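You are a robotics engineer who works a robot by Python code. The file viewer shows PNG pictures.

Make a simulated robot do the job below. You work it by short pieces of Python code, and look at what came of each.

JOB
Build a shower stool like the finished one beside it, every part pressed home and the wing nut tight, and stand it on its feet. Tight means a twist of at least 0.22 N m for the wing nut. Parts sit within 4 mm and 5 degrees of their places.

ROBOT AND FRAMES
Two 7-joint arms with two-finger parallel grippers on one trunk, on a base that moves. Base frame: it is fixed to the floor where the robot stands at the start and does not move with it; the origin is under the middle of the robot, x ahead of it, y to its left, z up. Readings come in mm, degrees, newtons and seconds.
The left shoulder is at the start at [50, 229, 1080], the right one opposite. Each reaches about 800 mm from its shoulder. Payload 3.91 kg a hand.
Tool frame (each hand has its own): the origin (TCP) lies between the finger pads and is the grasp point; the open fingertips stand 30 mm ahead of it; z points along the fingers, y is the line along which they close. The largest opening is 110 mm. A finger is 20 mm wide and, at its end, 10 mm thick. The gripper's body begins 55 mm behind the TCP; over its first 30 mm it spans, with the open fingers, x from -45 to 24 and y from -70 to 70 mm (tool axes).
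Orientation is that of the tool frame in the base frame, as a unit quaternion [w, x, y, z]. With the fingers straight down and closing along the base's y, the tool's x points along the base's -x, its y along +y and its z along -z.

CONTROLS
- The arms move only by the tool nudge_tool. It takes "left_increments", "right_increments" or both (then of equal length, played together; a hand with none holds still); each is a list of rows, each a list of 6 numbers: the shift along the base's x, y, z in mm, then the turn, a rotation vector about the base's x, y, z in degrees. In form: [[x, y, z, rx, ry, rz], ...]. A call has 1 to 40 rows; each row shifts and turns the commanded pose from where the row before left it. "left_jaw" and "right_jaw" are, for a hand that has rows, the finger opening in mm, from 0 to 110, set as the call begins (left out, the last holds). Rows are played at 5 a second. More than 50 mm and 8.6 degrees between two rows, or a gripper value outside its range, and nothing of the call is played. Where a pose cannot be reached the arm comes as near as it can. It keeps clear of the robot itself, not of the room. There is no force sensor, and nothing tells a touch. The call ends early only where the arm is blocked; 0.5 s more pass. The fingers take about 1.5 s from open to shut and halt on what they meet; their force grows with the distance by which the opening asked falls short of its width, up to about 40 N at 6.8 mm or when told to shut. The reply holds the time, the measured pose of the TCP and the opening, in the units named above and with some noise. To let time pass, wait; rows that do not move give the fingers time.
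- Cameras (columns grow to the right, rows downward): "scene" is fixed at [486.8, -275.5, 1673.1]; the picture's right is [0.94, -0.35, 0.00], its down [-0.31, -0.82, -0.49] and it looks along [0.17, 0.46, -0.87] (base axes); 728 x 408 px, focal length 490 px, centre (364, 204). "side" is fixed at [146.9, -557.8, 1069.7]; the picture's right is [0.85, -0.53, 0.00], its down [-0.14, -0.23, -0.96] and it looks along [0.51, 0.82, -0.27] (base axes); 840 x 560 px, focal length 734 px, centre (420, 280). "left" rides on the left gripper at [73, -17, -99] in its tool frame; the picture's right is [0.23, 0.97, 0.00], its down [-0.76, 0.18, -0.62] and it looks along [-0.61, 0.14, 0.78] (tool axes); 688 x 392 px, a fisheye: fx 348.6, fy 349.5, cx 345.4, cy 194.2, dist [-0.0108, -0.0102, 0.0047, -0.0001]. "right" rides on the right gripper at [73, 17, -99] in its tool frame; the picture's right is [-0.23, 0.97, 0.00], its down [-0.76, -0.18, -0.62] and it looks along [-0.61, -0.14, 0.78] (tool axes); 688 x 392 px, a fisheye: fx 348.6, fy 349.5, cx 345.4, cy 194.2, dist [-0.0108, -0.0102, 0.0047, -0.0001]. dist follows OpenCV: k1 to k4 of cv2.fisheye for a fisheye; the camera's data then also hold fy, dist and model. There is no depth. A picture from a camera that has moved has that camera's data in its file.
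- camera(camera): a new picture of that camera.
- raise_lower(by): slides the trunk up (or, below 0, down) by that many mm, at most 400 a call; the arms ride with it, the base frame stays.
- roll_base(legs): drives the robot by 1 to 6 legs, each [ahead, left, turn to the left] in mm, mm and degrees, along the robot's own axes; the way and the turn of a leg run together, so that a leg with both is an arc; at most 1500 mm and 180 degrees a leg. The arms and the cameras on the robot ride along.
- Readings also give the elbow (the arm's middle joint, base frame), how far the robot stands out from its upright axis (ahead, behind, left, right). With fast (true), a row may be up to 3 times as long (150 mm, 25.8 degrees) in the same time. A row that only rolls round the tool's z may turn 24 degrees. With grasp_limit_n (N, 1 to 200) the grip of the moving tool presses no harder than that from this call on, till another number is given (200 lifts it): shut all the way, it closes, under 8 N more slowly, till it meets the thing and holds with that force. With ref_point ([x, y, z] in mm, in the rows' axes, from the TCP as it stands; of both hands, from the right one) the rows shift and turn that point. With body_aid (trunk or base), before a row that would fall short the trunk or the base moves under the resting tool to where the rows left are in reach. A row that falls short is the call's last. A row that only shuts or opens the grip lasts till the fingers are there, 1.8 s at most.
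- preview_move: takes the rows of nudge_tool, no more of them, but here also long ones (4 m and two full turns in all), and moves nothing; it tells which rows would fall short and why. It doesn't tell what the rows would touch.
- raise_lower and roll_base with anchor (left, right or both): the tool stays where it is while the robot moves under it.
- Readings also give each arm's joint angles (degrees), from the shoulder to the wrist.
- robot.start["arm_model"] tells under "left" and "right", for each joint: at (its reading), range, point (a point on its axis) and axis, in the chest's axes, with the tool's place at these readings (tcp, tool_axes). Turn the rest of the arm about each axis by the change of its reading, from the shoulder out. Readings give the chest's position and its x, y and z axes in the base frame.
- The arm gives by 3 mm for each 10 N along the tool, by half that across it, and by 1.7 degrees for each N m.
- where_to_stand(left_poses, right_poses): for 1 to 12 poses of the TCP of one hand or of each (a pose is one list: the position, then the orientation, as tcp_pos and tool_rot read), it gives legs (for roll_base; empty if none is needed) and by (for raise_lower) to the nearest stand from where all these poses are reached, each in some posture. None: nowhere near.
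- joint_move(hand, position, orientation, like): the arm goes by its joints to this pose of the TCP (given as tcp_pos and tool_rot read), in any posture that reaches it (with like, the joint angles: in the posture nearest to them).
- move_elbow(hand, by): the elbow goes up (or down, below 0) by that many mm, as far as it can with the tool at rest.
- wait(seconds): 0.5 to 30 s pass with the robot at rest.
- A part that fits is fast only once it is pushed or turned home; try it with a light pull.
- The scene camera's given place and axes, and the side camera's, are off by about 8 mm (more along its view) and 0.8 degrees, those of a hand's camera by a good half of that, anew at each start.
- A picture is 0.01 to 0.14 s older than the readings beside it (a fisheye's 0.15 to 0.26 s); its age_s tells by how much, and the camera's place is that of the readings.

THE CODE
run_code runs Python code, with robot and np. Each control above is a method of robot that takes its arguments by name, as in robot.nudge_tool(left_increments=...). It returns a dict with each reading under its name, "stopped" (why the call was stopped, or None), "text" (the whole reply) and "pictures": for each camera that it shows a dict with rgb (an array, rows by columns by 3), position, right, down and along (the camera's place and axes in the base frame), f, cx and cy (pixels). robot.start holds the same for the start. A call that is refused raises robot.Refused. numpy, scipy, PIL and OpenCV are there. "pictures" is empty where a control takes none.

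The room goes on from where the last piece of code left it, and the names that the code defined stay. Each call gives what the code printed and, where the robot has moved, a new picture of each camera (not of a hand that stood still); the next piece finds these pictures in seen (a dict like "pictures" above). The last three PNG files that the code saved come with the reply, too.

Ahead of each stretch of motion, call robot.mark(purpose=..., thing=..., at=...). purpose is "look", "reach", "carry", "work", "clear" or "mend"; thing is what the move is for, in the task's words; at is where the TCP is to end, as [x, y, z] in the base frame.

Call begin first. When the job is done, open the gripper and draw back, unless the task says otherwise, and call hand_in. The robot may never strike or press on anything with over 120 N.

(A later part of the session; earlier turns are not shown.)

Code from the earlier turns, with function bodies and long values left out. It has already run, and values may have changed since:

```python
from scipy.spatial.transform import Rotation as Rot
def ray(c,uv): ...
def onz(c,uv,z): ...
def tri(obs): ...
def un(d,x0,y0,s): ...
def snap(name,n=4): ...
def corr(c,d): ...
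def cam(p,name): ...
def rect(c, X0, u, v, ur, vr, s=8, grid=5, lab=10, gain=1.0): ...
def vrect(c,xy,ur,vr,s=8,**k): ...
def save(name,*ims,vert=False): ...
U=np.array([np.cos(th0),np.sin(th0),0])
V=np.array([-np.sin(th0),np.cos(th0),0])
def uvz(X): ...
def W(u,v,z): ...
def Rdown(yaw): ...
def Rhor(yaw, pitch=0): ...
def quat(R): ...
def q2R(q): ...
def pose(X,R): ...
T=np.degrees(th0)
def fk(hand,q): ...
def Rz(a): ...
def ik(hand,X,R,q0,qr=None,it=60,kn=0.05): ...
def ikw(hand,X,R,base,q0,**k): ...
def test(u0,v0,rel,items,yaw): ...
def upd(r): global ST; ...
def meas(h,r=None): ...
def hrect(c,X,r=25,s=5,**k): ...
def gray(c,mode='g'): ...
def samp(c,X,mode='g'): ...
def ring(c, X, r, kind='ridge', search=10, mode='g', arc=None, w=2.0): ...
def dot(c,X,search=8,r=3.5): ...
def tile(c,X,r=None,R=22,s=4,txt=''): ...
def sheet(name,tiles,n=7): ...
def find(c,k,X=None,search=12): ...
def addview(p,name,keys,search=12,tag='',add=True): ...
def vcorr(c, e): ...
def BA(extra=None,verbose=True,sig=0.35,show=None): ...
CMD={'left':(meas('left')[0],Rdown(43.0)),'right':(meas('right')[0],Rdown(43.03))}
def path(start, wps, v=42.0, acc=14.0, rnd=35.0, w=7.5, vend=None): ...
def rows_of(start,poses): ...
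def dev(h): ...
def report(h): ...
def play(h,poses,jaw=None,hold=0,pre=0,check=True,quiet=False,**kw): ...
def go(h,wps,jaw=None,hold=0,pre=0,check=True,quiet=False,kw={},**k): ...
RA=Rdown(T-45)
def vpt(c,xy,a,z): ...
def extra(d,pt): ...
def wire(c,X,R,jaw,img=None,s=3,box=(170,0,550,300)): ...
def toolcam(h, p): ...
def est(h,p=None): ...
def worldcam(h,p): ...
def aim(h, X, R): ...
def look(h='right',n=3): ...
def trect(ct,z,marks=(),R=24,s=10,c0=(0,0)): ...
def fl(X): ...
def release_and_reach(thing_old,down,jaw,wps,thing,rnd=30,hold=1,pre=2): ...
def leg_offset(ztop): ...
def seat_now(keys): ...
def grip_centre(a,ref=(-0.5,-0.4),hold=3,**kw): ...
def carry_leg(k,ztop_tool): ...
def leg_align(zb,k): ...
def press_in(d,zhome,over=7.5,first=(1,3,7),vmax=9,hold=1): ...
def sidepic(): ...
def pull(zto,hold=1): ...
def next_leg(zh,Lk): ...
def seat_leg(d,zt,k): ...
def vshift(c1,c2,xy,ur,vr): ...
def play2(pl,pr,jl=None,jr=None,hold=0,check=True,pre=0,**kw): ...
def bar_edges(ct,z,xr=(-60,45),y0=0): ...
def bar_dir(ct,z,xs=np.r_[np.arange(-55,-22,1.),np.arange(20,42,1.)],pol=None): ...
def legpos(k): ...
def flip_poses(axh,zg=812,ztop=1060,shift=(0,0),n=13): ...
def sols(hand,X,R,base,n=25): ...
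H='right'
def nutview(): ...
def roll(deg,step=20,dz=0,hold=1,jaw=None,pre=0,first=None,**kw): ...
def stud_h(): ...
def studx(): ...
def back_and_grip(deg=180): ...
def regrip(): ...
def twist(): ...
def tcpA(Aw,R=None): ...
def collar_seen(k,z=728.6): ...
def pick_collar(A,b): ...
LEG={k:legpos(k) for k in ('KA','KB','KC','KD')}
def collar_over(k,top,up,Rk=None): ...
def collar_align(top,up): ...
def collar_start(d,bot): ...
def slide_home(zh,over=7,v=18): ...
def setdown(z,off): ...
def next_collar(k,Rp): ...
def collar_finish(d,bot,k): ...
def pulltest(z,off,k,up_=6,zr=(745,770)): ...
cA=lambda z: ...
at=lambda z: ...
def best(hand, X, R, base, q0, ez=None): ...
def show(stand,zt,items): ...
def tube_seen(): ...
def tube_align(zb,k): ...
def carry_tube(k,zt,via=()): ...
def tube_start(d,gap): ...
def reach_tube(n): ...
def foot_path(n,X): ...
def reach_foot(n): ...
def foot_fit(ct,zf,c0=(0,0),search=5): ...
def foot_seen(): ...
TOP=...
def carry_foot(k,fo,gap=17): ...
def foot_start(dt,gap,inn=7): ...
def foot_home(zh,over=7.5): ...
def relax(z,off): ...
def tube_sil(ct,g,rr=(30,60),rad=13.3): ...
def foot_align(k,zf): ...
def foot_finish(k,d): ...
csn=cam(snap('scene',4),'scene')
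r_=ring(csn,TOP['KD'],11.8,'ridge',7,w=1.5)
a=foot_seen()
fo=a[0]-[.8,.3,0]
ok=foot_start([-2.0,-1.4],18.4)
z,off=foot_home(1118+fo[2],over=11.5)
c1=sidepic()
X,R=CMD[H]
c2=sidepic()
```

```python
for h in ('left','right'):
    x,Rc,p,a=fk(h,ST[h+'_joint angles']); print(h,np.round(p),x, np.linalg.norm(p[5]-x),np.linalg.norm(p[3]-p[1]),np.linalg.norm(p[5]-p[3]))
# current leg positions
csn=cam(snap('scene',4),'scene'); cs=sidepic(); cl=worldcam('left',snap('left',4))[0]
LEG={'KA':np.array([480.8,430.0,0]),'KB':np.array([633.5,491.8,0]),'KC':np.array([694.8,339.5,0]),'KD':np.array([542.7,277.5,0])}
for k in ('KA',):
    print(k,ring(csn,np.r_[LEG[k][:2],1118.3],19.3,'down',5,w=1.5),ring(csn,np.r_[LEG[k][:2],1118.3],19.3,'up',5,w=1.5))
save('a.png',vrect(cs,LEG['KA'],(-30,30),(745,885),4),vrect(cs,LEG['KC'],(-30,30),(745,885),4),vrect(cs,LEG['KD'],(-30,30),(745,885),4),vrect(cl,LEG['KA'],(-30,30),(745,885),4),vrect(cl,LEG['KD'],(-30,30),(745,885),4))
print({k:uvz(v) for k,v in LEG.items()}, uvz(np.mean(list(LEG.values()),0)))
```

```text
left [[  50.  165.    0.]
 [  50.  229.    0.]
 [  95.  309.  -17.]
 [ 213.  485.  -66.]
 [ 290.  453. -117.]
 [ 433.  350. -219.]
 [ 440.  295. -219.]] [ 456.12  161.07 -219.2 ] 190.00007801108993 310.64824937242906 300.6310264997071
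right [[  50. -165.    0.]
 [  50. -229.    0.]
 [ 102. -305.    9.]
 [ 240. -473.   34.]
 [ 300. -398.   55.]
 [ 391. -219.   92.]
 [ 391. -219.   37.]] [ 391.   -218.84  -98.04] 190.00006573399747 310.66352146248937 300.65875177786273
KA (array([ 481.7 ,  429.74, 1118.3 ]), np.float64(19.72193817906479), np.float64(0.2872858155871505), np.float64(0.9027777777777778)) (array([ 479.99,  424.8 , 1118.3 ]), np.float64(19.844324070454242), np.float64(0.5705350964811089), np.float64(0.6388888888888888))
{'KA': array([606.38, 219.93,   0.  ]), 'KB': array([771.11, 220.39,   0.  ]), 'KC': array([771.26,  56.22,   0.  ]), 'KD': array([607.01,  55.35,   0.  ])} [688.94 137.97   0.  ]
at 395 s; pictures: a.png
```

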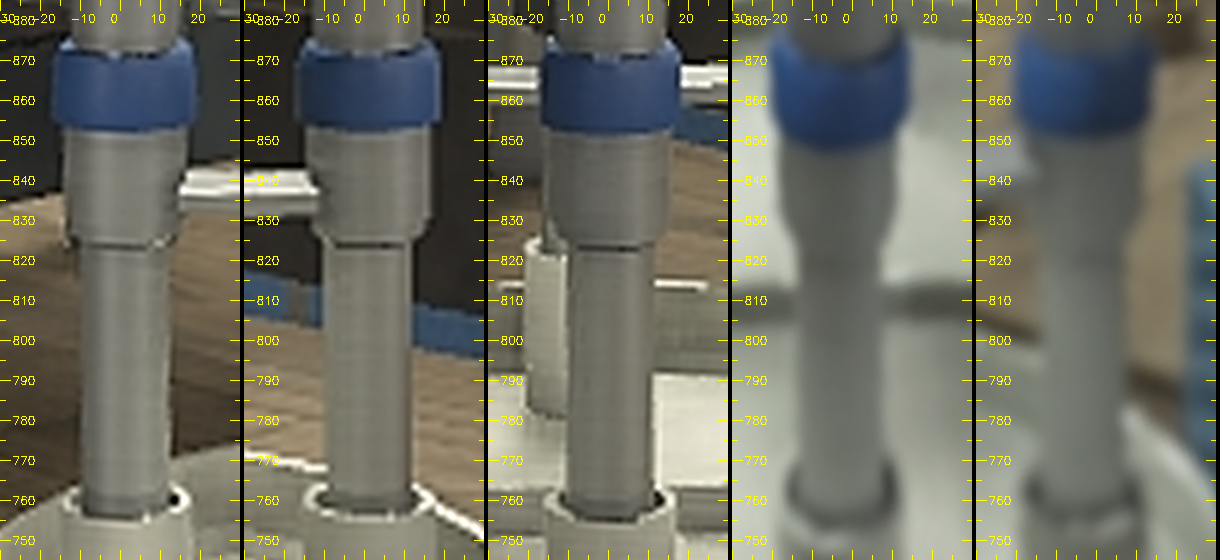

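```python
LEG={'KA':np.array([481.9,429.8,0]),'KB':np.array([634.,491.6,0]),'KC':np.array([695.6,339.0,0]),'KD':np.array([543.2,277.2,0])}
C0=np.mean(list(LEG.values()),0); SC=W(899,510,0); SL=[SC+Rz(T-116+90*i)@[116,0,0] for i in range(4)]
RB=np.array([158.8,48.2]); HD=59.96
def stool_pts():
    P=[];r=[]
    for k in LEG:
        for z_ in np.arange(760,1105,15): P.append(LEG[k]+[0,0,z_]); r.append(21 if z_>1080 else 17)
    for an in np.radians(np.arange(0,360,10)):
        for z_ in (711,733): P.append(C0+[145*np.cos(an),145*np.sin(an),z_]); r.append(8)
    return np.array(P),np.array(r,float)
SP,SR=stool_pts()
def hand_pts(h,X,R):
    L=[([0,y,z_],14) for y in (-25,25) for z_ in (20,0,-20,-40)]+[([x,y,z_],16) for x in (-29,8) for y in (-54,0,54) for z_ in (-71,-95)]+[([0,0,z_],48) for z_ in (-120,-150)]+[([0,0,-190],55),([82,17 if h=='right' else -17,-105],30),([50,0,-130],20)]
    return np.array([X+R@np.array(a,float) for a,b in L]),np.array([b for a,b in L],float)
def arm_pts(p):
    P=[p[3]+(p[5]-p[3])*t for t in np.linspace(0,1,7)]+[p[1]+(p[3]-p[1])*t for t in np.linspace(.3,1,5)]
    return np.array(P),np.array([70,60,55,50,50,50,55,65,60,60,65,70.])
def d_sample(P,r):
    d=np.linalg.norm(P[:,:2]-SC[:2],axis=1); dz=np.maximum(np.abs(P[:,2]-1100)-20,0); a=np.hypot(np.maximum(d-155,0),dz)
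    for s in SL: a=np.minimum(a,np.hypot(np.linalg.norm(P[:,:2]-s[:2],axis=1),np.maximum(P[:,2]-1100,0))-18)
    return (a-r).min()
def d_table(P,r):
    u=P@U; v=P@V; h=np.where(u>450,np.where((v<-60)&(u>720),737,np.where((v<-60)|(v>330),712,703)),0)
    return (P[:,2]-r-h).min()
def d_trunk(P,r): return (np.linalg.norm(P[:,:2]-RB,axis=1)-r).min()
def sm(f,a,b): t=np.clip((f-a)/(b-a),0,1); return t*t*(3-2*t)
def flip(axh,zg,ztop,sh,end=(0,0),n=30,gap=6,grips=None):
    ax=Rz(T+axh+180)@[1,0,0]; c0=C0+[0,0,zg]; zend=703+1118.3-zg+gap; out=[]
    g0=grips or [(LEG[k]+[0,0,zg],Rhor(T+axh+o)) for k,o in (('KA',0),('KC',180))]
    for f in np.linspace(0,1,n+1):
        th=np.pi*sm(f,.08,.92); Rr=Rot.from_rotvec(ax*th).as_matrix()
        z_=zg+(ztop-zg)*sm(f,0,.6)+(zend-ztop)*sm(f,.8,1)
        s=np.array(sh)*sm(f,.06,.4)+(np.array(end)-np.array(sh))*sm(f,.62,.94)
        c=C0+W(s[0],s[1],z_)
        out.append(dict(f=f,c=c,Rr=Rr,th=np.degrees(th),S=c+(SP-c0)@Rr.T,hands=[(c+Rr@(X-c0),Rr@R) for X,R in g0]))
    return out
def evalflip(F,cz,q0s,verbose=False):
    base=[RB[0],RB[1],cz,HD]; res={}
    res['stool-sample']=min(d_sample(o['S'],SR) for o in F); res['stool-table']=min(d_table(o['S'],SR) for o in F if .12<o['f']<.9); res['stool-axis']=min(d_trunk(o['S'],SR) for o in F)
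    for j,h in enumerate(('left','right')):
        q=np.array(q0s[j],float); Q=[]; ds=1e9; dt=1e9; E=0
        for i,o in enumerate(F[::2]):
            X,R=o['hands'][j]; q,e,er,p=best(h,X,R,base,q,ez=cz-70) if i==0 else ikw(h,X,R,base,q,it=12)
            Q.append(q); E=max(E,e); P,r=hand_pts(h,X,R); P2,r2=arm_pts(p); P=np.r_[P,P2]; r=np.r_[r,r2]
            ds=min(ds,d_sample(P,r)); dt=min(dt,d_table(P,r))
        Q=np.array(Q); res[h]=(round(E,1),round(ds),round(dt),Q.min(0).round().astype(int).tolist(),Q.max(0).round().astype(int).tolist())
    return res
q0s=[[65,30,-100,70,10,55,-128],[60,40,-85,50,0,95,-120]]
for zg,ztop in ((812,1062),(890,996)):
  for axh,sh in ((-55,(-50,-70)),(-65,(-40,-50)),(-75,(-20,-40))):
    for cz in (1080,1140):
        r_=evalflip(flip(axh,zg,ztop,sh),cz,q0s); print(zg,axh,sh,cz,{k:round(v) for k,v in r_.items() if k.startswith('stool')}); print('   L',r_['left']); print('   R',r_['right'])
```

```text
812 -55 (-50, -70) 1080 {'stool-sample': 39, 'stool-table': 26, 'stool-axis': 299}
   L (np.float64(0.0), 142, 45, [79, 10, -133, 63, 49, 38, -144], [123, 19, -127, 102, 74, 56, 53])
   R (np.float64(0.0), 295, 20, [70, 38, -133, 28, 5, 82, -129], [123, 83, -131, 90, 36, 104, 73])
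812 -55 (-50, -70) 1140 {'stool-sample': 39, 'stool-table': 26, 'stool-axis': 299}
   L (np.float64(0.0), 142, 45, [71, 4, -134, 48, 48, 41, -145], [114, 17, -129, 99, 73, 63, 48])
   R (np.float64(18.7), 295, 20, [56, 34, -120, 16, 4, 82, -127], [100, 82, -101, 88, 13, 107, 68])
812 -65 (-40, -50) 1080 {'stool-sample': 35, 'stool-table': 26, 'stool-axis': 313}
   L (np.float64(0.0), 89, 45, [78, 0, -134, 41, 41, 54, -135], [118, 14, -132, 87, 57, 73, 70])
   R (np.float64(0.0), 296, 20, [75, 48, -132, 47, -1, 64, -133], [121, 94, -126, 104, 35, 88, 78])
812 -65 (-40, -50) 1140 {'stool-sample': 35, 'stool-table': 26, 'stool-axis': 313}
   L (np.float64(0.0), 89, 45, [66, -3, -134, 29, 38, 54, -133], [111, 12, -131, 84, 55, 77, 67])
   R (np.float64(0.0), 296, 20, [62, 36, -133, 24, 4, 65, -134], [113, 90, -130, 101, 45, 98, 66])
812 -75 (-20, -40) 1080 {'stool-sample': 68, 'stool-table': 26, 'stool-axis': 334}
   L (np.float64(47.0), 40, 45, [73, -18, -134, 2, 33, 68, -126], [111, 7, -132, 69, 48, 94, 83])
   R (np.float64(0.0), 298, 20, [70, 57, -126, 61, -1, 46, -135], [109, 99, -109, 116, 30, 72, 82])
812 -75 (-20, -40) 1140 {'stool-sample': 68, 'stool-table': 26, 'stool-axis': 334}
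   L (np.float64(700.7), 40, 45, [57, -23, -30, 2, -90, 96, -172], [170, -13, -17, 2, -76, 115, -120])
   R (np.float64(0.0), 298, 20, [67, 45, -133, 45, 5, 47, -142], [107, 96, -121, 114, 48, 83, 66])
890 -55 (-50, -70) 1080 {'stool-sample': 119, 'stool-table': 2, 'stool-axis': 243}
   L (np.float64(0.0), 165, 122, [77, 11, -133, 68, 22, 26, -126], [109, 26, -106, 101, 65, 55, 47])
   R (np.float64(0.0), 295, 88, [70, 53, -114, 49, 4, 82, -114], [94, 82, -95, 87, 11, 92, 68])
890 -55 (-50, -70) 1140 {'stool-sample': 119, 'stool-table': 2, 'stool-axis': 243}
   L (np.float64(0.0), 165, 122, [79, 8, -133, 60, 42, 37, -141], [103, 19, -123, 96, 69, 58, 45])
   R (np.float64(0.0), 295, 88, [75, 42, -133, 35, 11, 84, -129], [99, 76, -132, 83, 34, 101, 54])
890 -65 (-40, -50) 1080 {'stool-sample': 100, 'stool-table': 2, 'stool-axis': 257}
   L (np.float64(0.0), 114, 113, [78, -4, -133, 30, 15, 44, -119], [107, 21, -107, 86, 51, 77, 66])
   R (np.float64(0.0), 296, 88, [65, 61, -100, 62, 4, 65, -114], [81, 90, -88, 101, 8, 77, 69])
890 -65 (-40, -50) 1140 {'stool-sample': 100, 'stool-table': 2, 'stool-axis': 257}
   L (np.float64(5.7), 114, 113, [74, -11, -133, 8, 37, 54, -133], [103, 13, -128, 82, 52, 85, 70])
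   R (np.float64(0.0), 296, 88, [72, 53, -132, 52, 12, 67, -128], [102, 84, -116, 96, 24, 84, 52])
890 -75 (-20, -40) 1080 {'stool-sample': 100, 'stool-table': 2, 'stool-axis': 278}
   L (np.float64(48.3), 70, 113, [78, -13, -133, 16, 13, 62, -115], [101, 13, -110, 68, 40, 87, 73])
   R (np.float64(0.0), 298, 98, [59, 67, -92, 73, 7, 48, -116], [67, 95, -82, 114, 13, 63, 63])
890 -75 (-20, -40) 1140 {'stool-sample': 100, 'stool-table': 2, 'stool-axis': 278}
   L (np.float64(77.0), 70, 113, [76, -18, -134, 2, 34, 69, -126], [98, 5, -132, 63, 43, 94, 68])
   R (np.float64(0.0), 298, 98, [68, 60, -125, 64, 15, 51, -130], [92, 90, -107, 109, 24, 69, 48])
at 395 s; pictures: none, as the robot has not moved
```

```python
AXH=-56; ZG=893; DZ=100
RL=Rhor(T+AXH); RR=Rhor(T+AXH+180)
preL=LEG['KA']+[0,0,ZG+DZ]-RL[:,2]*80; preR=LEG['KC']+[0,0,ZG+DZ]-RR[:,2]*80
X,R=CMD['right']; X0=np.r_[X[:2],z+off+.5]
wpR=[(np.r_[X[:2],1176],RA),(W(745,-85,1140),Rhor(T+130,62)),(preR-RR[:,2]*45+[0,0,12],Rhor(T+AXH+180,8)),(preR,RR)]
pR=path((X0,R),wpR,rnd=[20,70,30]); pL=path(CMD['left'],[(preL,RL)],v=14,acc=5)
print(len(pR),len(pL),uvz(preL),uvz(preR))
def d_stool(P,r,S=SP): return (np.linalg.norm(P[:,None]-S[None],axis=2)-r[:,None]-SR[None]).min()
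for h,ps in (('right',pR),('left',pL)):
    q=np.array(ST[h+'_joint angles']); 
    for i,(X_,R_) in enumerate(ps):
        q,e,er,p=ikw(h,X_,R_,[RB[0],RB[1],1221,HD],q,it=12); P,r=hand_pts(h,X_,R_); P2,r2=arm_pts(p)
        if i%2==0 or i==len(ps)-1: print(h,i,uvz(X_).round(),q.round(),round(e,1),'stool',round(d_stool(P,r)),round(d_stool(P2,r2)),'sample',round(d_sample(np.r_[P,P2],np.r_[r,r2])))
pLp=[CMD['left']]*(len(pR)-len(pL))+pL
print(robot.preview_move(left_increments=rows_of(CMD['left'],pLp),right_increments=rows_of(CMD['right'],pR))['text'])
```

```text
17 15 [562.59 285.66 993.  ] [816.55 -10.87 993.  ]
right 0 [ 607.   54. 1136.] [102.  55. -84. 116. -76. 101. -34.] 0.0 stool 0 160 sample 327
right 2 [ 626.   35. 1171.] [110.  59. -87. 112. -70. 101. -40.] 0.0 stool 36 198 sample 346
right 4 [ 681.  -21. 1157.] [106.  73. -87. 106. -67.  98. -57.] 0.0 stool 70 205 sample 375
right 6 [ 733.  -67. 1139.] [101.  78. -87.  92. -61.  97. -73.] 0.0 stool 72 212 sample 406
right 8 [ 767.  -77. 1109.] [ 95.  78. -89.  78. -50.  93. -87.] 0.0 stool 72 214 sample 405
right 10 [ 793.  -67. 1074.] [  86.   72.  -91.   63.  -35.   93. -100.] 0.0 stool 68 211 sample 388
right 12 [ 818.  -57. 1038.] [  75.   61.  -91.   40.  -20.  101. -111.] 0.0 stool 69 216 sample 376
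right 14 [ 834.  -40. 1004.] [  67.   45.  -87.   12.   -9.  111. -116.] 4.8 stool 66 162 sample 362
right 16 [817. -11. 993.] [  63.   41.  -83.   12.   -5.  112. -115.] 6.0 stool 34 145 sample 338
left 0 [ 428.  390. 1002.] [  70.   59. -103.   91.   13.   54. -128.] 0.0 stool 197 366 sample 295
left 2 [ 446.  376. 1001.] [  70.   55. -103.   89.   13.   53. -128.] 0.0 stool 174 343 sample 283
left 4 [467. 360. 999.] [  70.   51. -103.   87.   13.   52. -127.] 0.0 stool 148 316 sample 269
left 6 [488. 343. 998.] [  70.   46. -103.   85.   12.   51. -126.] 0.0 stool 121 290 sample 257
left 8 [509. 327. 996.] [  71.   42. -103.   82.   12.   51. -126.] 0.0 stool 95 264 sample 243
left 10 [530. 311. 995.] [  71.   37. -103.   79.   12.   51. -125.] 0.0 stool 70 237 sample 225
left 12 [551. 294. 994.] [  71.   32. -103.   75.   12.   52. -124.] 0.0 stool 46 212 sample 210
left 14 [563. 286. 993.] [  71.   29. -103.   72.   12.   52. -123.] 0.0 stool 34 198 sample 202
right hand would fall short: row 15 (row 15: joint 6 at its end (1 is at the shoulder); short by 20.0 mm and 7.0 degrees; the last pose is in reach with the trunk moved by -50.0 mm; with body_aid the robot looks for a place from which the rows are in reach)
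at 395 s; pictures: scene, side
```

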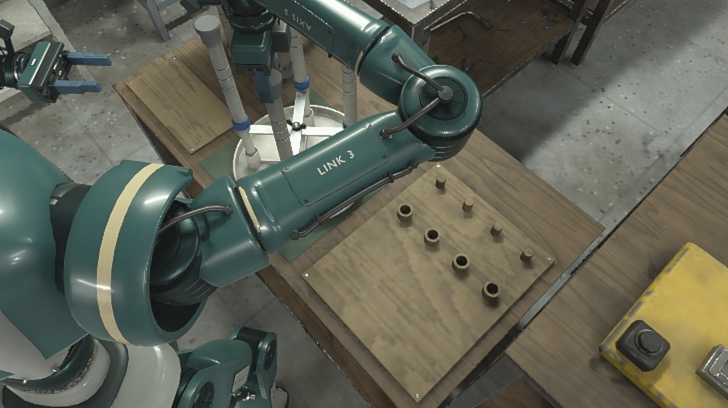

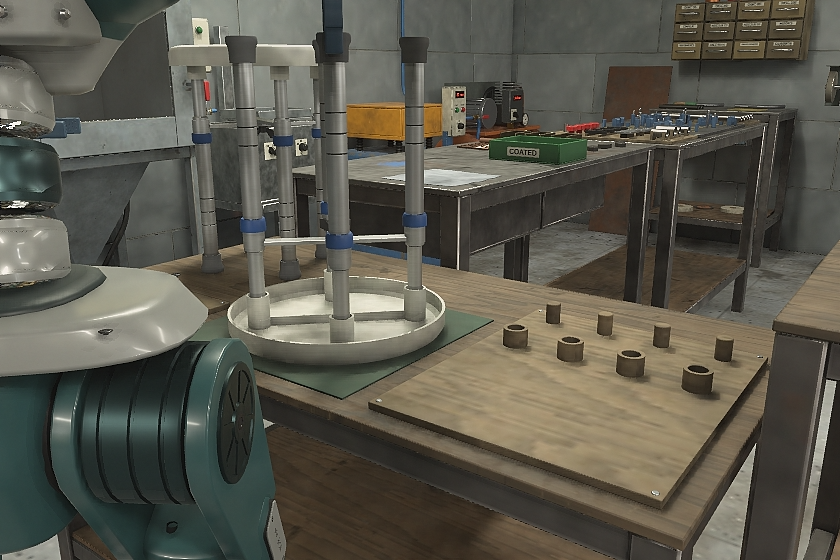

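```python
def flip(axh,zg,ztop,sh,end=(0,0),n=34,gap=8,grips=None,c00=None):
    ax=Rz(T+axh+180)@[1,0,0]; c0=C0+[0,0,zg]; zend=703+1118.3-zg+gap; out=[]
    g0=grips or [(LEG[k]+[0,0,zg],Rhor(T+axh+o)) for k,o in (('KA',0),('KC',180))]
    def ramp(f,a,b,e=.28):
        t=np.clip((f-a)/(b-a),0,1); v=1/(1-e)
        return v*t*t/(2*e) if t<e else (1-v*(1-t)**2/(2*e) if t>1-e else v*(t-e/2))
    for f in np.linspace(0,1,n+1):
        th=np.pi*ramp(f,.07,.95); Rr=Rot.from_rotvec(ax*th).as_matrix()
        z_=zg+(ztop-zg)*sm(f,-.02,.34)+(zend-ztop)*sm(f,.76,1)
        s=np.array(sh)*sm(f,.08,.45)+(np.array(end)-np.array(sh))*sm(f,.6,.95)
        c=C0+W(s[0],s[1],z_)
        out.append(dict(f=f,c=c,Rr=Rr,th=np.degrees(th),S=c+(SP-c0)@Rr.T,hands=[(c+Rr@(X-c0),Rr@R) for X,R in g0]))
    return out
for axh in (-58,-60,-62):
    F=flip(axh,893,1010,(-30,-25),(-25,-10)); cz=1101
    r_=evalflip(F,cz,q0s); print(axh,{k:round(v) for k,v in r_.items() if k.startswith('stool')},'max step',max(np.diff([o['th'] for o in F]))); print('   L',r_['left']); print('   R',r_['right'])
    for j,h in enumerate(('left','right')):
        for nm,o,q7 in (('pre',F[0],-120),('post',F[-1],60)):
            X_,R_=o['hands'][j]; q0=list(q0s[j]); q0[6]=q7
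            q,e,er,p=ikw(h,X_-R_[:,2]*72,R_,[RB[0],RB[1],cz,HD],q0); print('     ',h,nm,q.round(),round(e,1))
```

```text
-58 {'stool-sample': 70, 'stool-table': 44, 'stool-axis': 270} max step 8.355614973262078
   L (np.float64(0.0), 156, 121, [78, 11, -133, 67, 24, 40, -128], [108, 23, -111, 89, 56, 58, 47])
   R (np.float64(0.0), 295, 87, [70, 54, -129, 51, 8, 75, -118], [103, 77, -101, 88, 16, 88, 59])
      left pre [  72.   29. -100.   72.    8.   53. -118.] 0.0
      left post [  77.   27. -100.   69.    8.   55.   67.] 0.0
      right pre [  64.   49.  -86.   28.   -0.  106. -113.] 0.0
      right post [ 62.  74. -84.  70.   1.  89.  67.] 0.0
-60 {'stool-sample': 68, 'stool-table': 44, 'stool-axis': 270} max step 8.355614973262078
   L (np.float64(0.0), 148, 121, [78, 9, -133, 61, 23, 43, -126], [108, 23, -111, 87, 54, 61, 50])
   R (np.float64(0.0), 295, 87, [69, 56, -125, 53, 7, 72, -118], [100, 80, -99, 92, 14, 85, 60])
      left pre [  72.   27. -100.   69.    7.   56. -117.] 0.0
      left post [  77.   24. -100.   63.    8.   60.   68.] 0.0
      right pre [  63.   53.  -85.   35.    0.  101. -113.] 0.0
      right post [ 60.  78. -84.  75.   2.  85.  66.] 0.0
-62 {'stool-sample': 68, 'stool-table': 44, 'stool-axis': 270} max step 8.355614973262078
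   L (np.float64(0.0), 141, 121, [78, 6, -133, 55, 22, 46, -125], [107, 22, -111, 85, 52, 65, 53])
   R (np.float64(0.0), 295, 87, [69, 57, -121, 56, 7, 68, -118], [97, 83, -97, 95, 13, 82, 61])
      left pre [  73.   25. -101.   66.    7.   59. -117.] 0.0
      left post [  77.   20. -100.   56.    7.   65.   69.] 0.0
      right pre [  62.   56.  -85.   40.    1.   97. -114.] 0.0
      right post [ 59.  81. -84.  79.   3.  82.  64.] 0.0
at 395 s; pictures: none, as the robot has not moved
```

```python
AXH=-61; ZG=893; DZ=120
RL=Rhor(T+AXH); RR=Rhor(T+AXH+180)
preL=LEG['KA']+[0,0,ZG+DZ]-RL[:,2]*72; preR=LEG['KC']+[0,0,ZG+DZ]-RR[:,2]*72
X,R=CMD['right']; X0=np.r_[X[:2],z+off+.5]
wpR=[(np.r_[X[:2],1176],RA),(W(735,-70,1145),Rhor(T+128,62)),(W(806,-38,ZG+DZ+16),Rhor(T+AXH+180,10)),(preR,RR)]
pR=path((X0,R),wpR,rnd=[20,70,25]); pL=path(CMD['left'],[(preL,RL)],v=14,acc=5)
print(len(pR),len(pL),uvz(preL),uvz(preR))
for h,ps in (('right',pR),):
    q=np.array(ST[h+'_joint angles']); 
    for i,(X_,R_) in enumerate(ps):
        q,e,er,p=ikw(h,X_,R_,[RB[0],RB[1],1221,HD],q,it=12); P,r=hand_pts(h,X_,R_); P2,r2=arm_pts(p)
        print(h,i,uvz(X_).round(),q.round(),round(e,1),'stool',round(d_stool(P,r)),round(d_stool(P2,r2)),'sample',round(d_sample(np.r_[P,P2],np.r_[r,r2])))
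pLp=[CMD['left']]*(len(pR)-len(pL))+pL
print(robot.preview_move(left_increments=rows_of(CMD['left'],pLp),right_increments=rows_of(CMD['right'],pR))['text'])
```

```text
16 16 [ 572.42  282.31 1013.  ] [ 806.73   -7.52 1013.  ]
right 0 [ 607.   54. 1136.] [102.  55. -84. 116. -76. 101. -34.] 0.0 stool 1 160 sample 327
right 1 [ 608.   53. 1163.] [108.  54. -87. 114. -72. 102. -35.] 0.0 stool 23 186 sample 335
right 2 [ 628.   33. 1171.] [109.  60. -87. 112. -70. 101. -41.] 0.0 stool 37 198 sample 346
right 3 [ 658.    5. 1164.] [107.  68. -86. 109. -69.  99. -49.] 0.0 stool 54 206 sample 360
right 4 [ 688.  -24. 1157.] [105.  74. -86. 104. -66.  97. -58.] 0.0 stool 67 205 sample 379
right 5 [ 714.  -47. 1148.] [102.  77. -86.  98. -63.  96. -66.] 0.0 stool 65 207 sample 393
right 6 [ 734.  -60. 1136.] [ 99.  79. -87.  91. -58.  94. -73.] 0.0 stool 65 210 sample 398
right 7 [ 749.  -63. 1122.] [ 96.  79. -88.  86. -52.  91. -79.] 0.0 stool 61 208 sample 396
right 8 [ 759.  -59. 1106.] [ 92.  79. -89.  81. -45.  87. -85.] 0.0 stool 53 203 sample 389
right 9 [ 769.  -55. 1089.] [ 88.  77. -90.  76. -37.  86. -91.] 0.0 stool 49 199 sample 381
right 10 [ 779.  -50. 1073.] [ 83.  75. -91.  70. -28.  85. -98.] 0.0 stool 49 198 sample 374
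right 11 [ 789.  -46. 1056.] [  78.   72.  -91.   62.  -20.   87. -104.] 0.0 stool 47 201 sample 368
right 12 [ 799.  -41. 1040.] [  72.   67.  -91.   54.  -11.   90. -109.] 0.0 stool 47 206 sample 363
right 13 [ 806.  -30. 1025.] [  67.   61.  -90.   45.   -4.   95. -112.] 0.0 stool 42 206 sample 352
right 14 [ 807.  -15. 1017.] [  65.   57.  -89.   40.    1.   97. -114.] 0.0 stool 31 195 sample 339
right 15 [ 807.   -8. 1013.] [  63.   55.  -88.   37.    3.   99. -114.] 0.0 stool 27 187 sample 332
every row is in reach
at 395 s; pictures: scene, side
```

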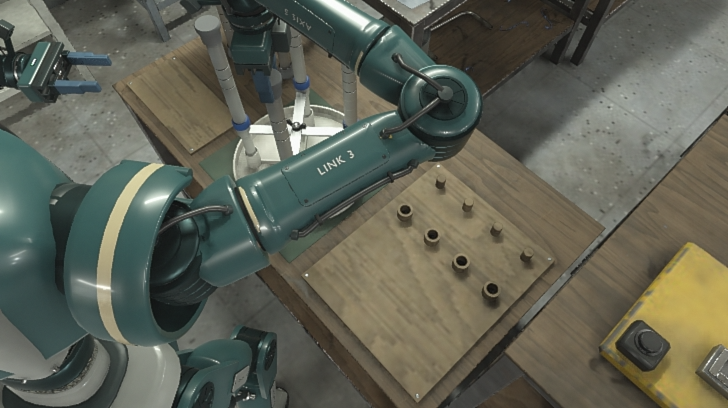

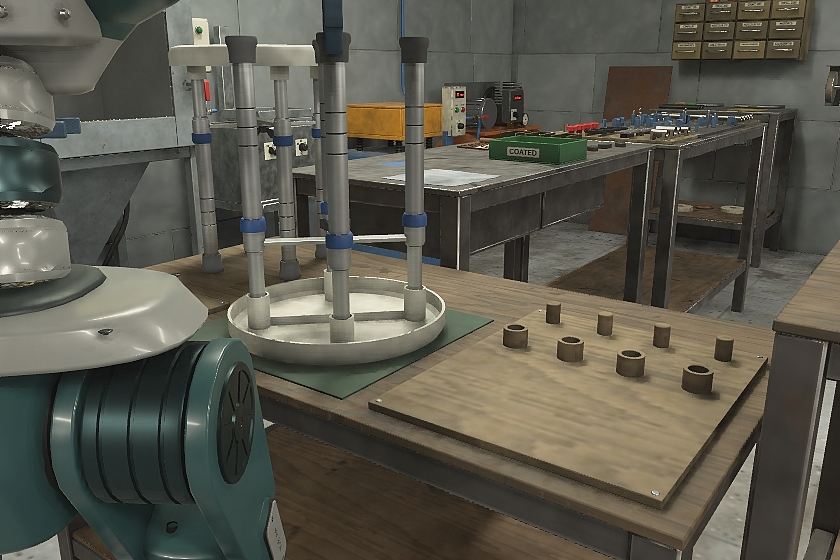

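```python
relax(z,off)
robot.mark(purpose='reach',thing='shower stool',at=fl(LEG['KC']+[0,0,ZG]))
pR=path(CMD['right'],wpR,rnd=[20,70,25]); pL=path(CMD['left'],[(preL,RL)],v=14,acc=5)
pLp=[CMD['left']]*(len(pR)-len(pL))+pL
play2(pLp,pR,jl=62,jr=62,pre=2)
```

```text
left t 399.6 tcp [ 426.   474.2 1012.6] dev [-0.05 -1.04 -0.4 ] [0.03 0.08 0.49] jaw 61.5 q [  73.   26. -102.   68.    8.   58. -118.] elbow [ 206.  460. 1133.] chest z 1222.7 stopped None
right t 399.6 tcp [ 751.9  292.6 1014.8] dev [ 0.45 -0.96  1.8 ] [ 0.1  -0.21  0.16] jaw 62.6 q [  60.   54.  -78.   37.   -4.   99. -112.] elbow [ 628. -247. 1128.] chest z 1222.7 stopped None
at 400 s; pictures: scene, right, left, side
```

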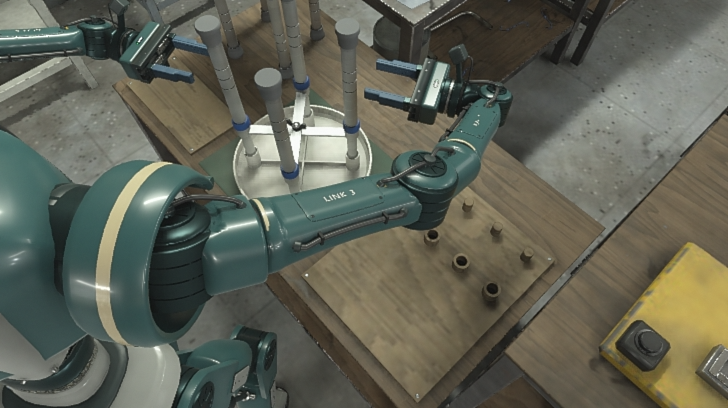

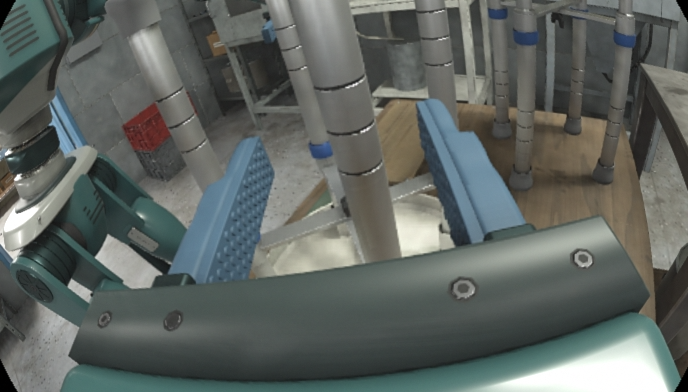

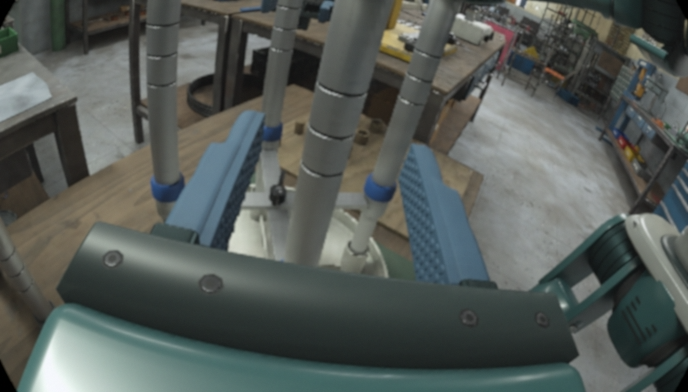

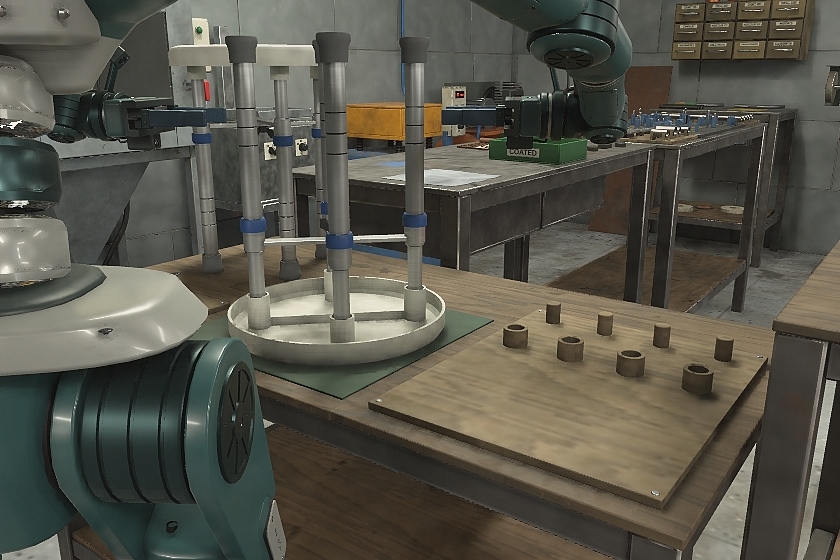

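```python
r=upd(robot.raise_lower(by=-120)); print(r['text'][:900])
for h in ('left','right'):
    Xe,Re=est(h); print(h,Xe,Xe-CMD[h][0],np.degrees(Rot.from_matrix(Re@CMD[h][1].T).as_rotvec()))
```

```text
time_s: 401.6
left_tcp_pos: [425.2, 474.3, 893.9]
left_tool_rot: [0.234, 0.667, -0.235, 0.667]
left_gripper_width: 61.5
left_joint angles: [73.4, 26.0, -102.5, 67.3, 9.2, 57.7, -118.5]
left_elbow: [22.1, 503.1, 1014.8]
right_tcp_pos: [750.4, 292.0, 894.7]
right_tool_rot: [-0.665, 0.237, 0.667, 0.237]
right_gripper_width: 62.6
right_joint angles: [60.3, 54.2, -79.8, 37.0, -2.8, 99.3, -112.6]
right_elbow: [677.5, 8.1, 1006.7]
trunk travel left (down, up): [-321.0, 182.0]
robot x, y, heading: [157.8, 48.1, 60.4]
stands out: [584.0, 295.0, 417.0, 619.0]
chest position: [158.5, 48.7, 1103.7]
chest axes: [[0.5006, 0.8656, -0.0001], [-0.8656, 0.5006, 0.0], [0.0, 0.0001, 1.0]]
left [425.9  474.83 893.48] [  -0.15   -0.41 -119.52] [ 0.07 -0.03  0.36]
right [750.43 292.01 894.52] [  -1.02   -1.56 -118.48] [-0.06 -0.27  0.15]
at 402 s; pictures: scene, right, left, side
```

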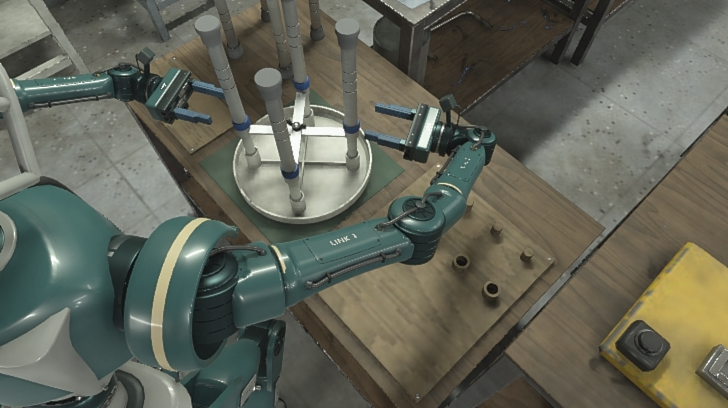

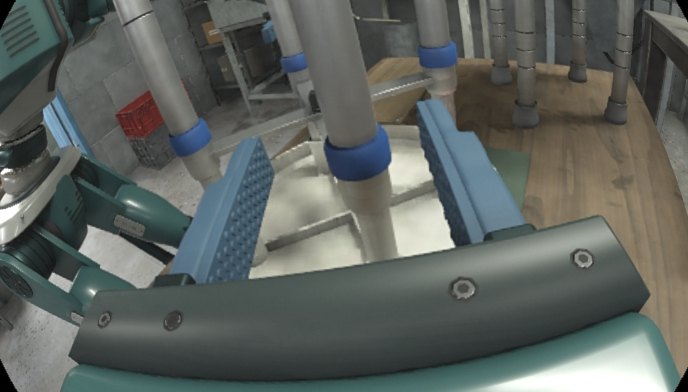

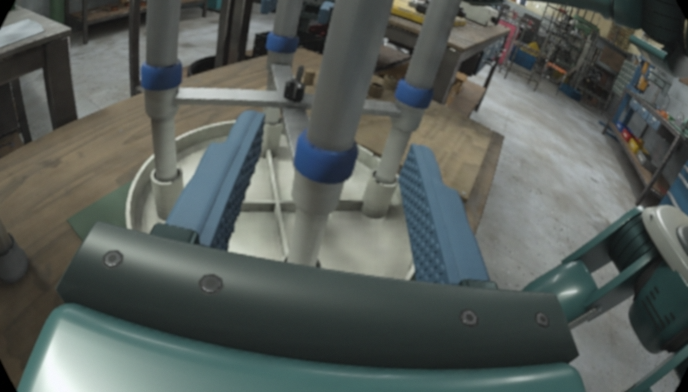

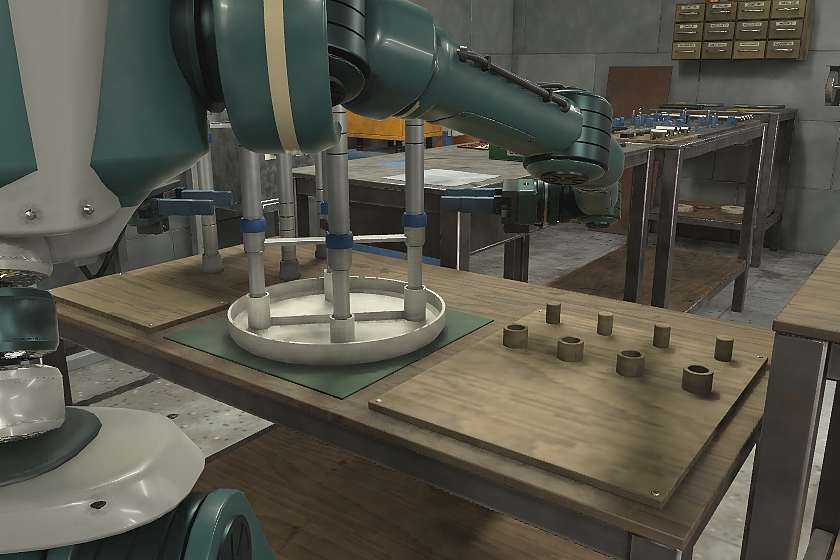

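```python
for h,R_ in (('left',RL),('right',RR)): CMD[h]=(est(h)[0],R_)
ims=[]
for h,k in (('left','KA'),('right','KC')):
    p=snap(h,4); c,Xe,Re=worldcam(h,p); 
    # collar top rim: outer radius 17.5 at z 873.5, fitted on the near arc and the flanks
    ims.append(rect(c,np.r_[LEG[k][:2],0],-CMD[h][1][:,1]*-1,[0,0,1],(-30,30),(840,925),6))
    d=CMD[h][1][:,2]; ims.append(rect(c,np.r_[LEG[k][:2],873.5],CMD[h][1][:,1],d,(-30,30),(-42,43),6))
    print(h,'tube in tool',Re.T@(LEG[k]+[0,0,ZG]-Xe))
save('a.png',*ims)
F=flip(AXH,ZG,1010,(-30,-25),(-25,-10),n=34)
pl=[o['hands'][0] for o in F]; pr=[o['hands'][1] for o in F]
pv=robot.preview_move(left_increments=rows_of(CMD['left'],pl),right_increments=rows_of(CMD['right'],pr)); print(pv['text'])
```

```text
left tube in tool [-0.45  0.04 71.86]
right tube in tool [-1.2   2.04 72.19]
every row is in reach
at 402 s; pictures: scene, side, a.png
```

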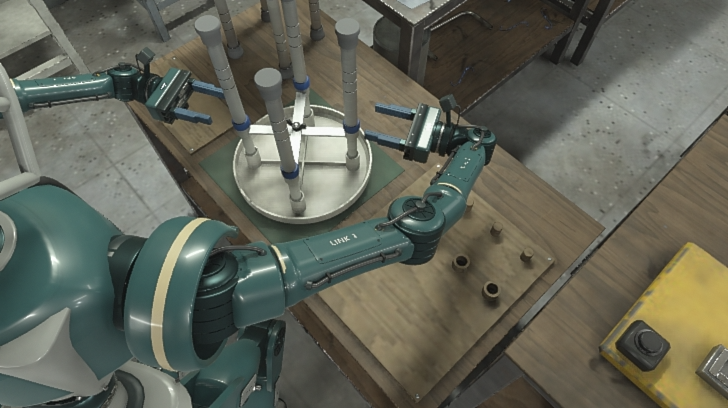

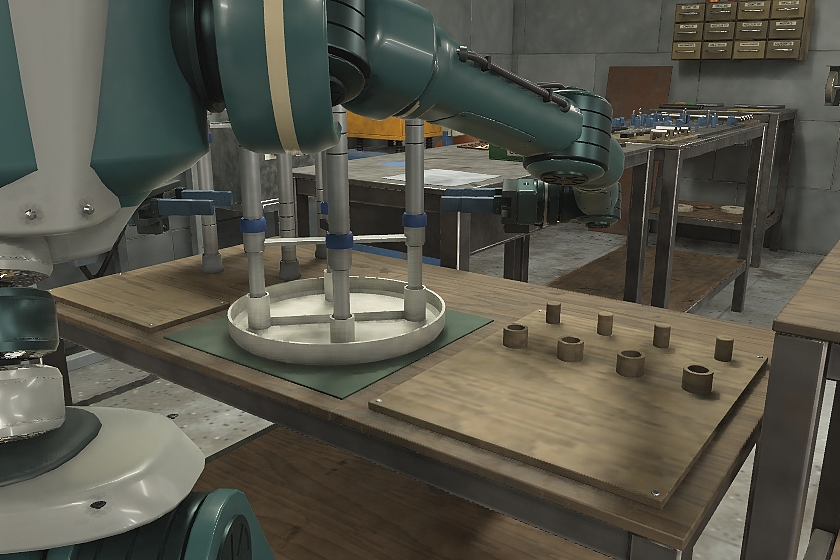

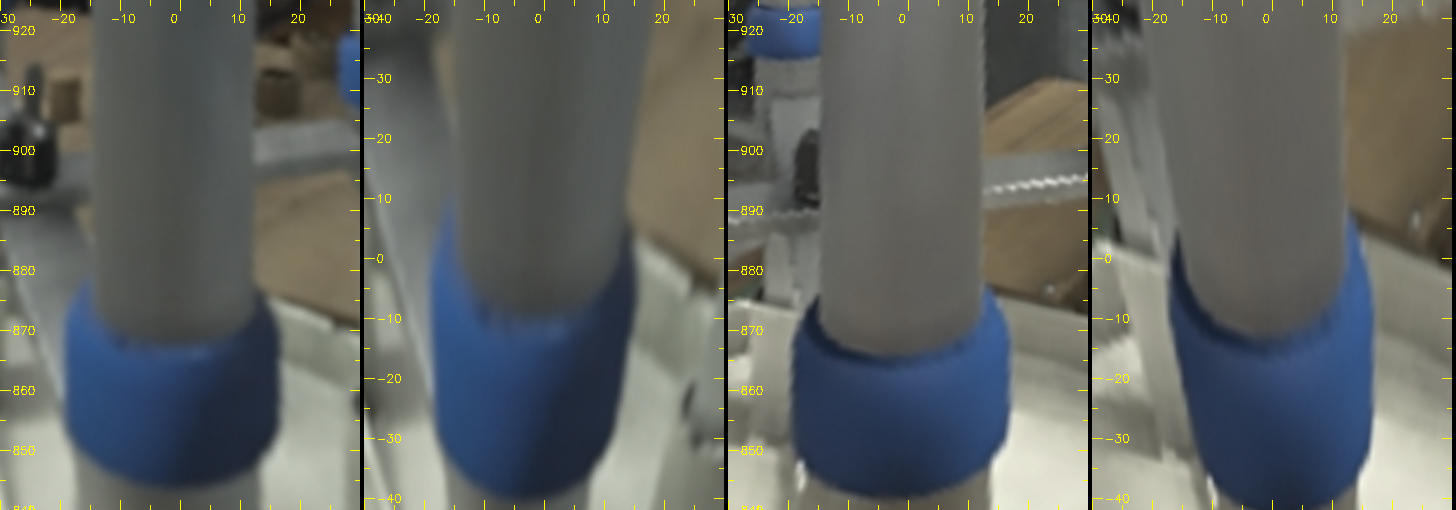

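```python
gL=LEG['KA']+[0,0,ZG]+RL@[0,-1,1]; gR=LEG['KC']+[0,0,ZG]+RR@[0,-1.2,0]
robot.mark(purpose='reach',thing='shower stool',at=fl(gR))
play2(path(CMD['left'],[(gL,RL)],v=22,acc=8),path(CMD['right'],[(gR,RR)],v=22,acc=8),hold=1)
ims=[]
for h in ('left','right'):
    p=snap(h,3); ct=toolcam(h,p); ims.append(rect(ct,[0,0,0],[0,1,0],[1,0,0],(-40,40),(-45,45),6))
save('a.png',*ims)
```

```text
left t 403.2 tcp [483.3 430.7 891. ] dev [-0.01  0.76 -2.  ] [ 0.08 -0.03  0.23] jaw 61.5 q [  72.   17. -100.   65.    8.   51. -118.] elbow [ 242.  429. 1005.] chest z 1103.7 stopped None
right t 403.2 tcp [695.6 339.1 892. ] dev [ 0.76  1.03 -1.  ] [ 0.02 -0.18  0.23] jaw 62.6 q [  59.   55.  -78.   53.   -4.   84. -112.] elbow [ 624. -253. 1006.] chest z 1103.7 stopped None
at 403 s; pictures: scene, right, left, side, a.png
```

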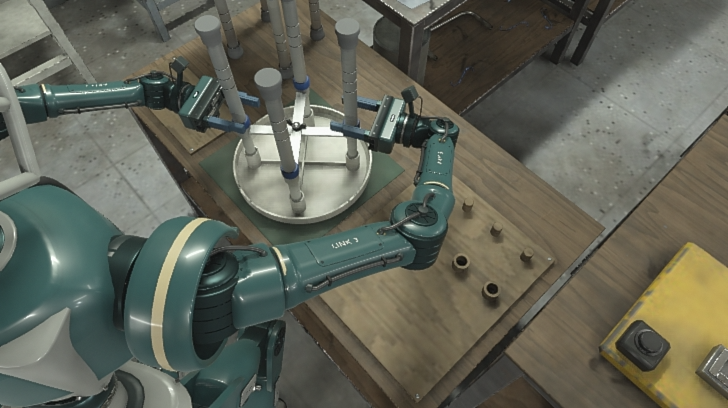

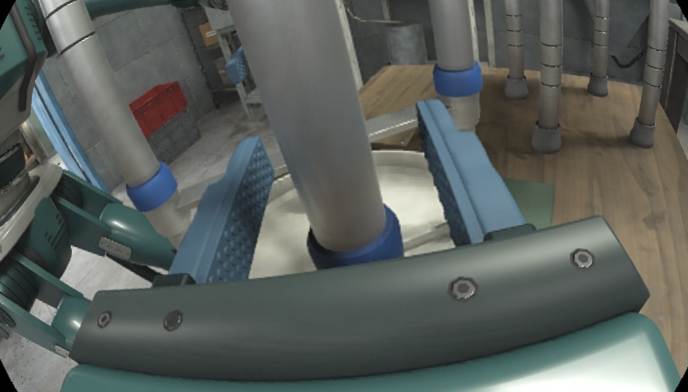

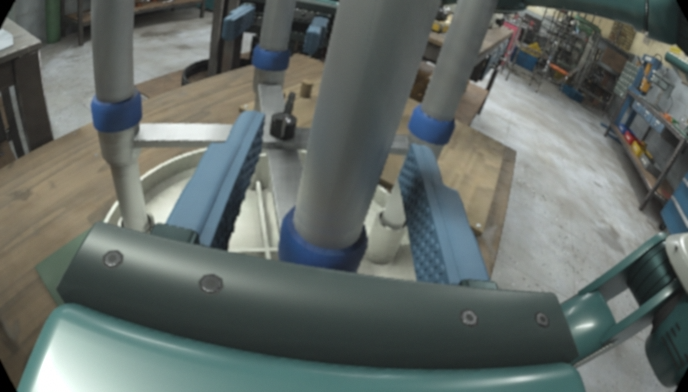

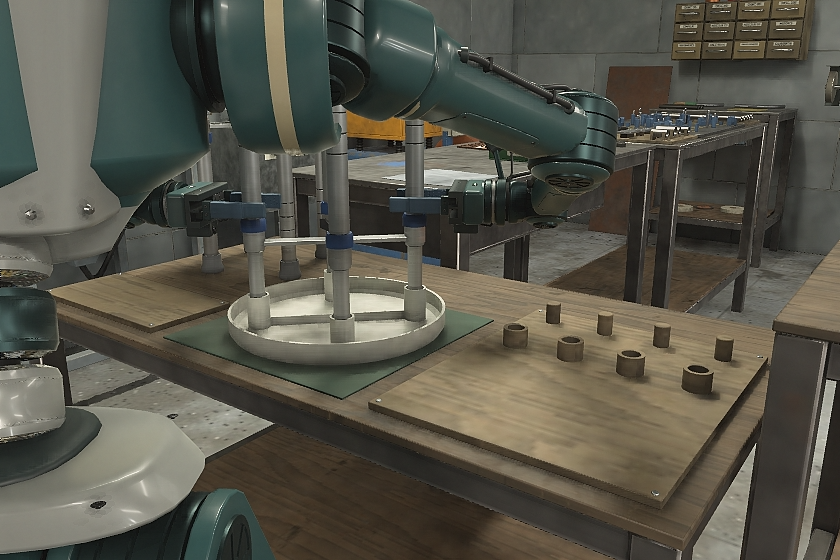

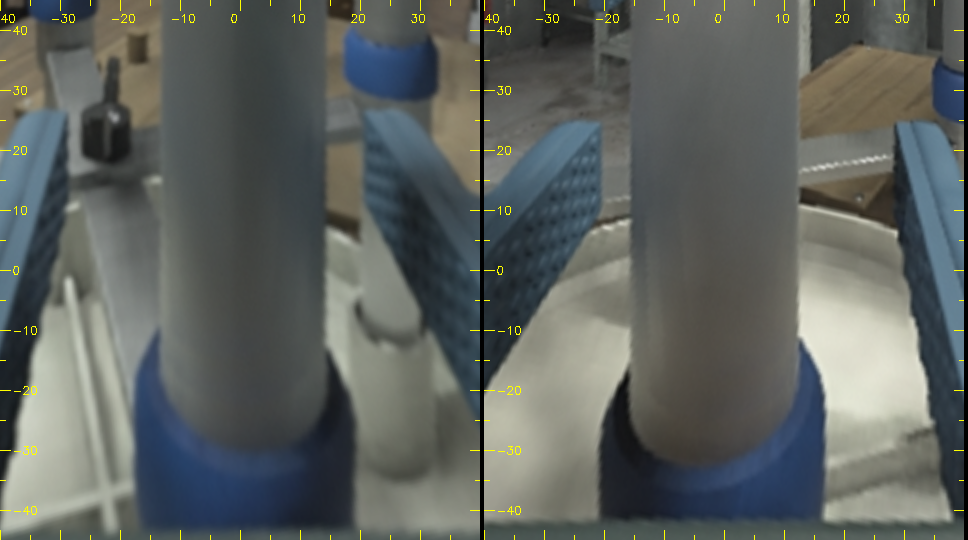

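```python
gL=CMD['left'][0]+RL@[0,.5,0]; gR=CMD['right'][0]+RR@[0,-1,0]
play2([(gL,RL)],[(gR,RR)],jl=0,jr=0,hold=4)
assert 24<ST['left_gripper_width']<28 and 24<ST['right_gripper_width']<28
G0=[CMD['left'],CMD['right']]; M0=[est('left'),est('right')]
cs0=sidepic(); pic0={h:toolcam(h,snap(h,2)) for h in ('left','right')}
robot.mark(purpose='carry',thing='shower stool',at=fl(flip(AXH,ZG,1010,(-30,-25),(-25,-10),gap=0,grips=G0)[-1]['hands'][1][0]))
zs_=(3,9,18,29,39,45)
play2([(G0[0][0]+[0,0,q],RL) for q in zs_],[(G0[1][0]+[0,0,q],RR) for q in zs_])
cs=sidepic(); pic1={h:toolcam(h,snap(h,2)) for h in ('left','right')}
save('a.png',*[rect(p_[h],[0,0,0],[0,1,0],[1,0,0],(-30,30),(-45,45),5) for h in ('left','right') for p_ in (pic0,pic1)])
```

```text
left t 405.2 tcp [483.1 428.5 892.1] dev [ 0.11 -1.06 -0.9 ] [ 0.   -0.    0.31] jaw 25.2 q [  72.   18. -100.   66.    8.   51. -118.] elbow [ 239.  431. 1004.] chest z 1103.6 stopped None
right t 405.2 tcp [695.5 339.  892.2] dev [ 1.29  1.71 -0.8 ] [-0.14 -0.38  0.13] jaw 25.3 q [  59.   56.  -78.   54.   -4.   84. -112.] elbow [ 624. -257. 1009.] chest z 1103.6 stopped None
left t 407.0 tcp [482.2 429.7 936.9] dev [-0.79  0.14 -1.1 ] [0.01 0.26 0.05] jaw 25.2 q [  77.   20. -100.   72.    9.   48. -114.] elbow [ 235.  442. 1033.] chest z 1102.3 stopped None
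right t 407.0 tcp [696.4 338.3 936.2] dev [ 2.19  1.01 -1.8 ] [-0.05  0.1  -0.31] jaw 25.3 q [  62.   60.  -77.   61.   -4.   81. -107.] elbow [ 626. -275. 1026.] chest z 1102.3 stopped None
at 407 s; pictures: scene, right, left, side, a.png
```

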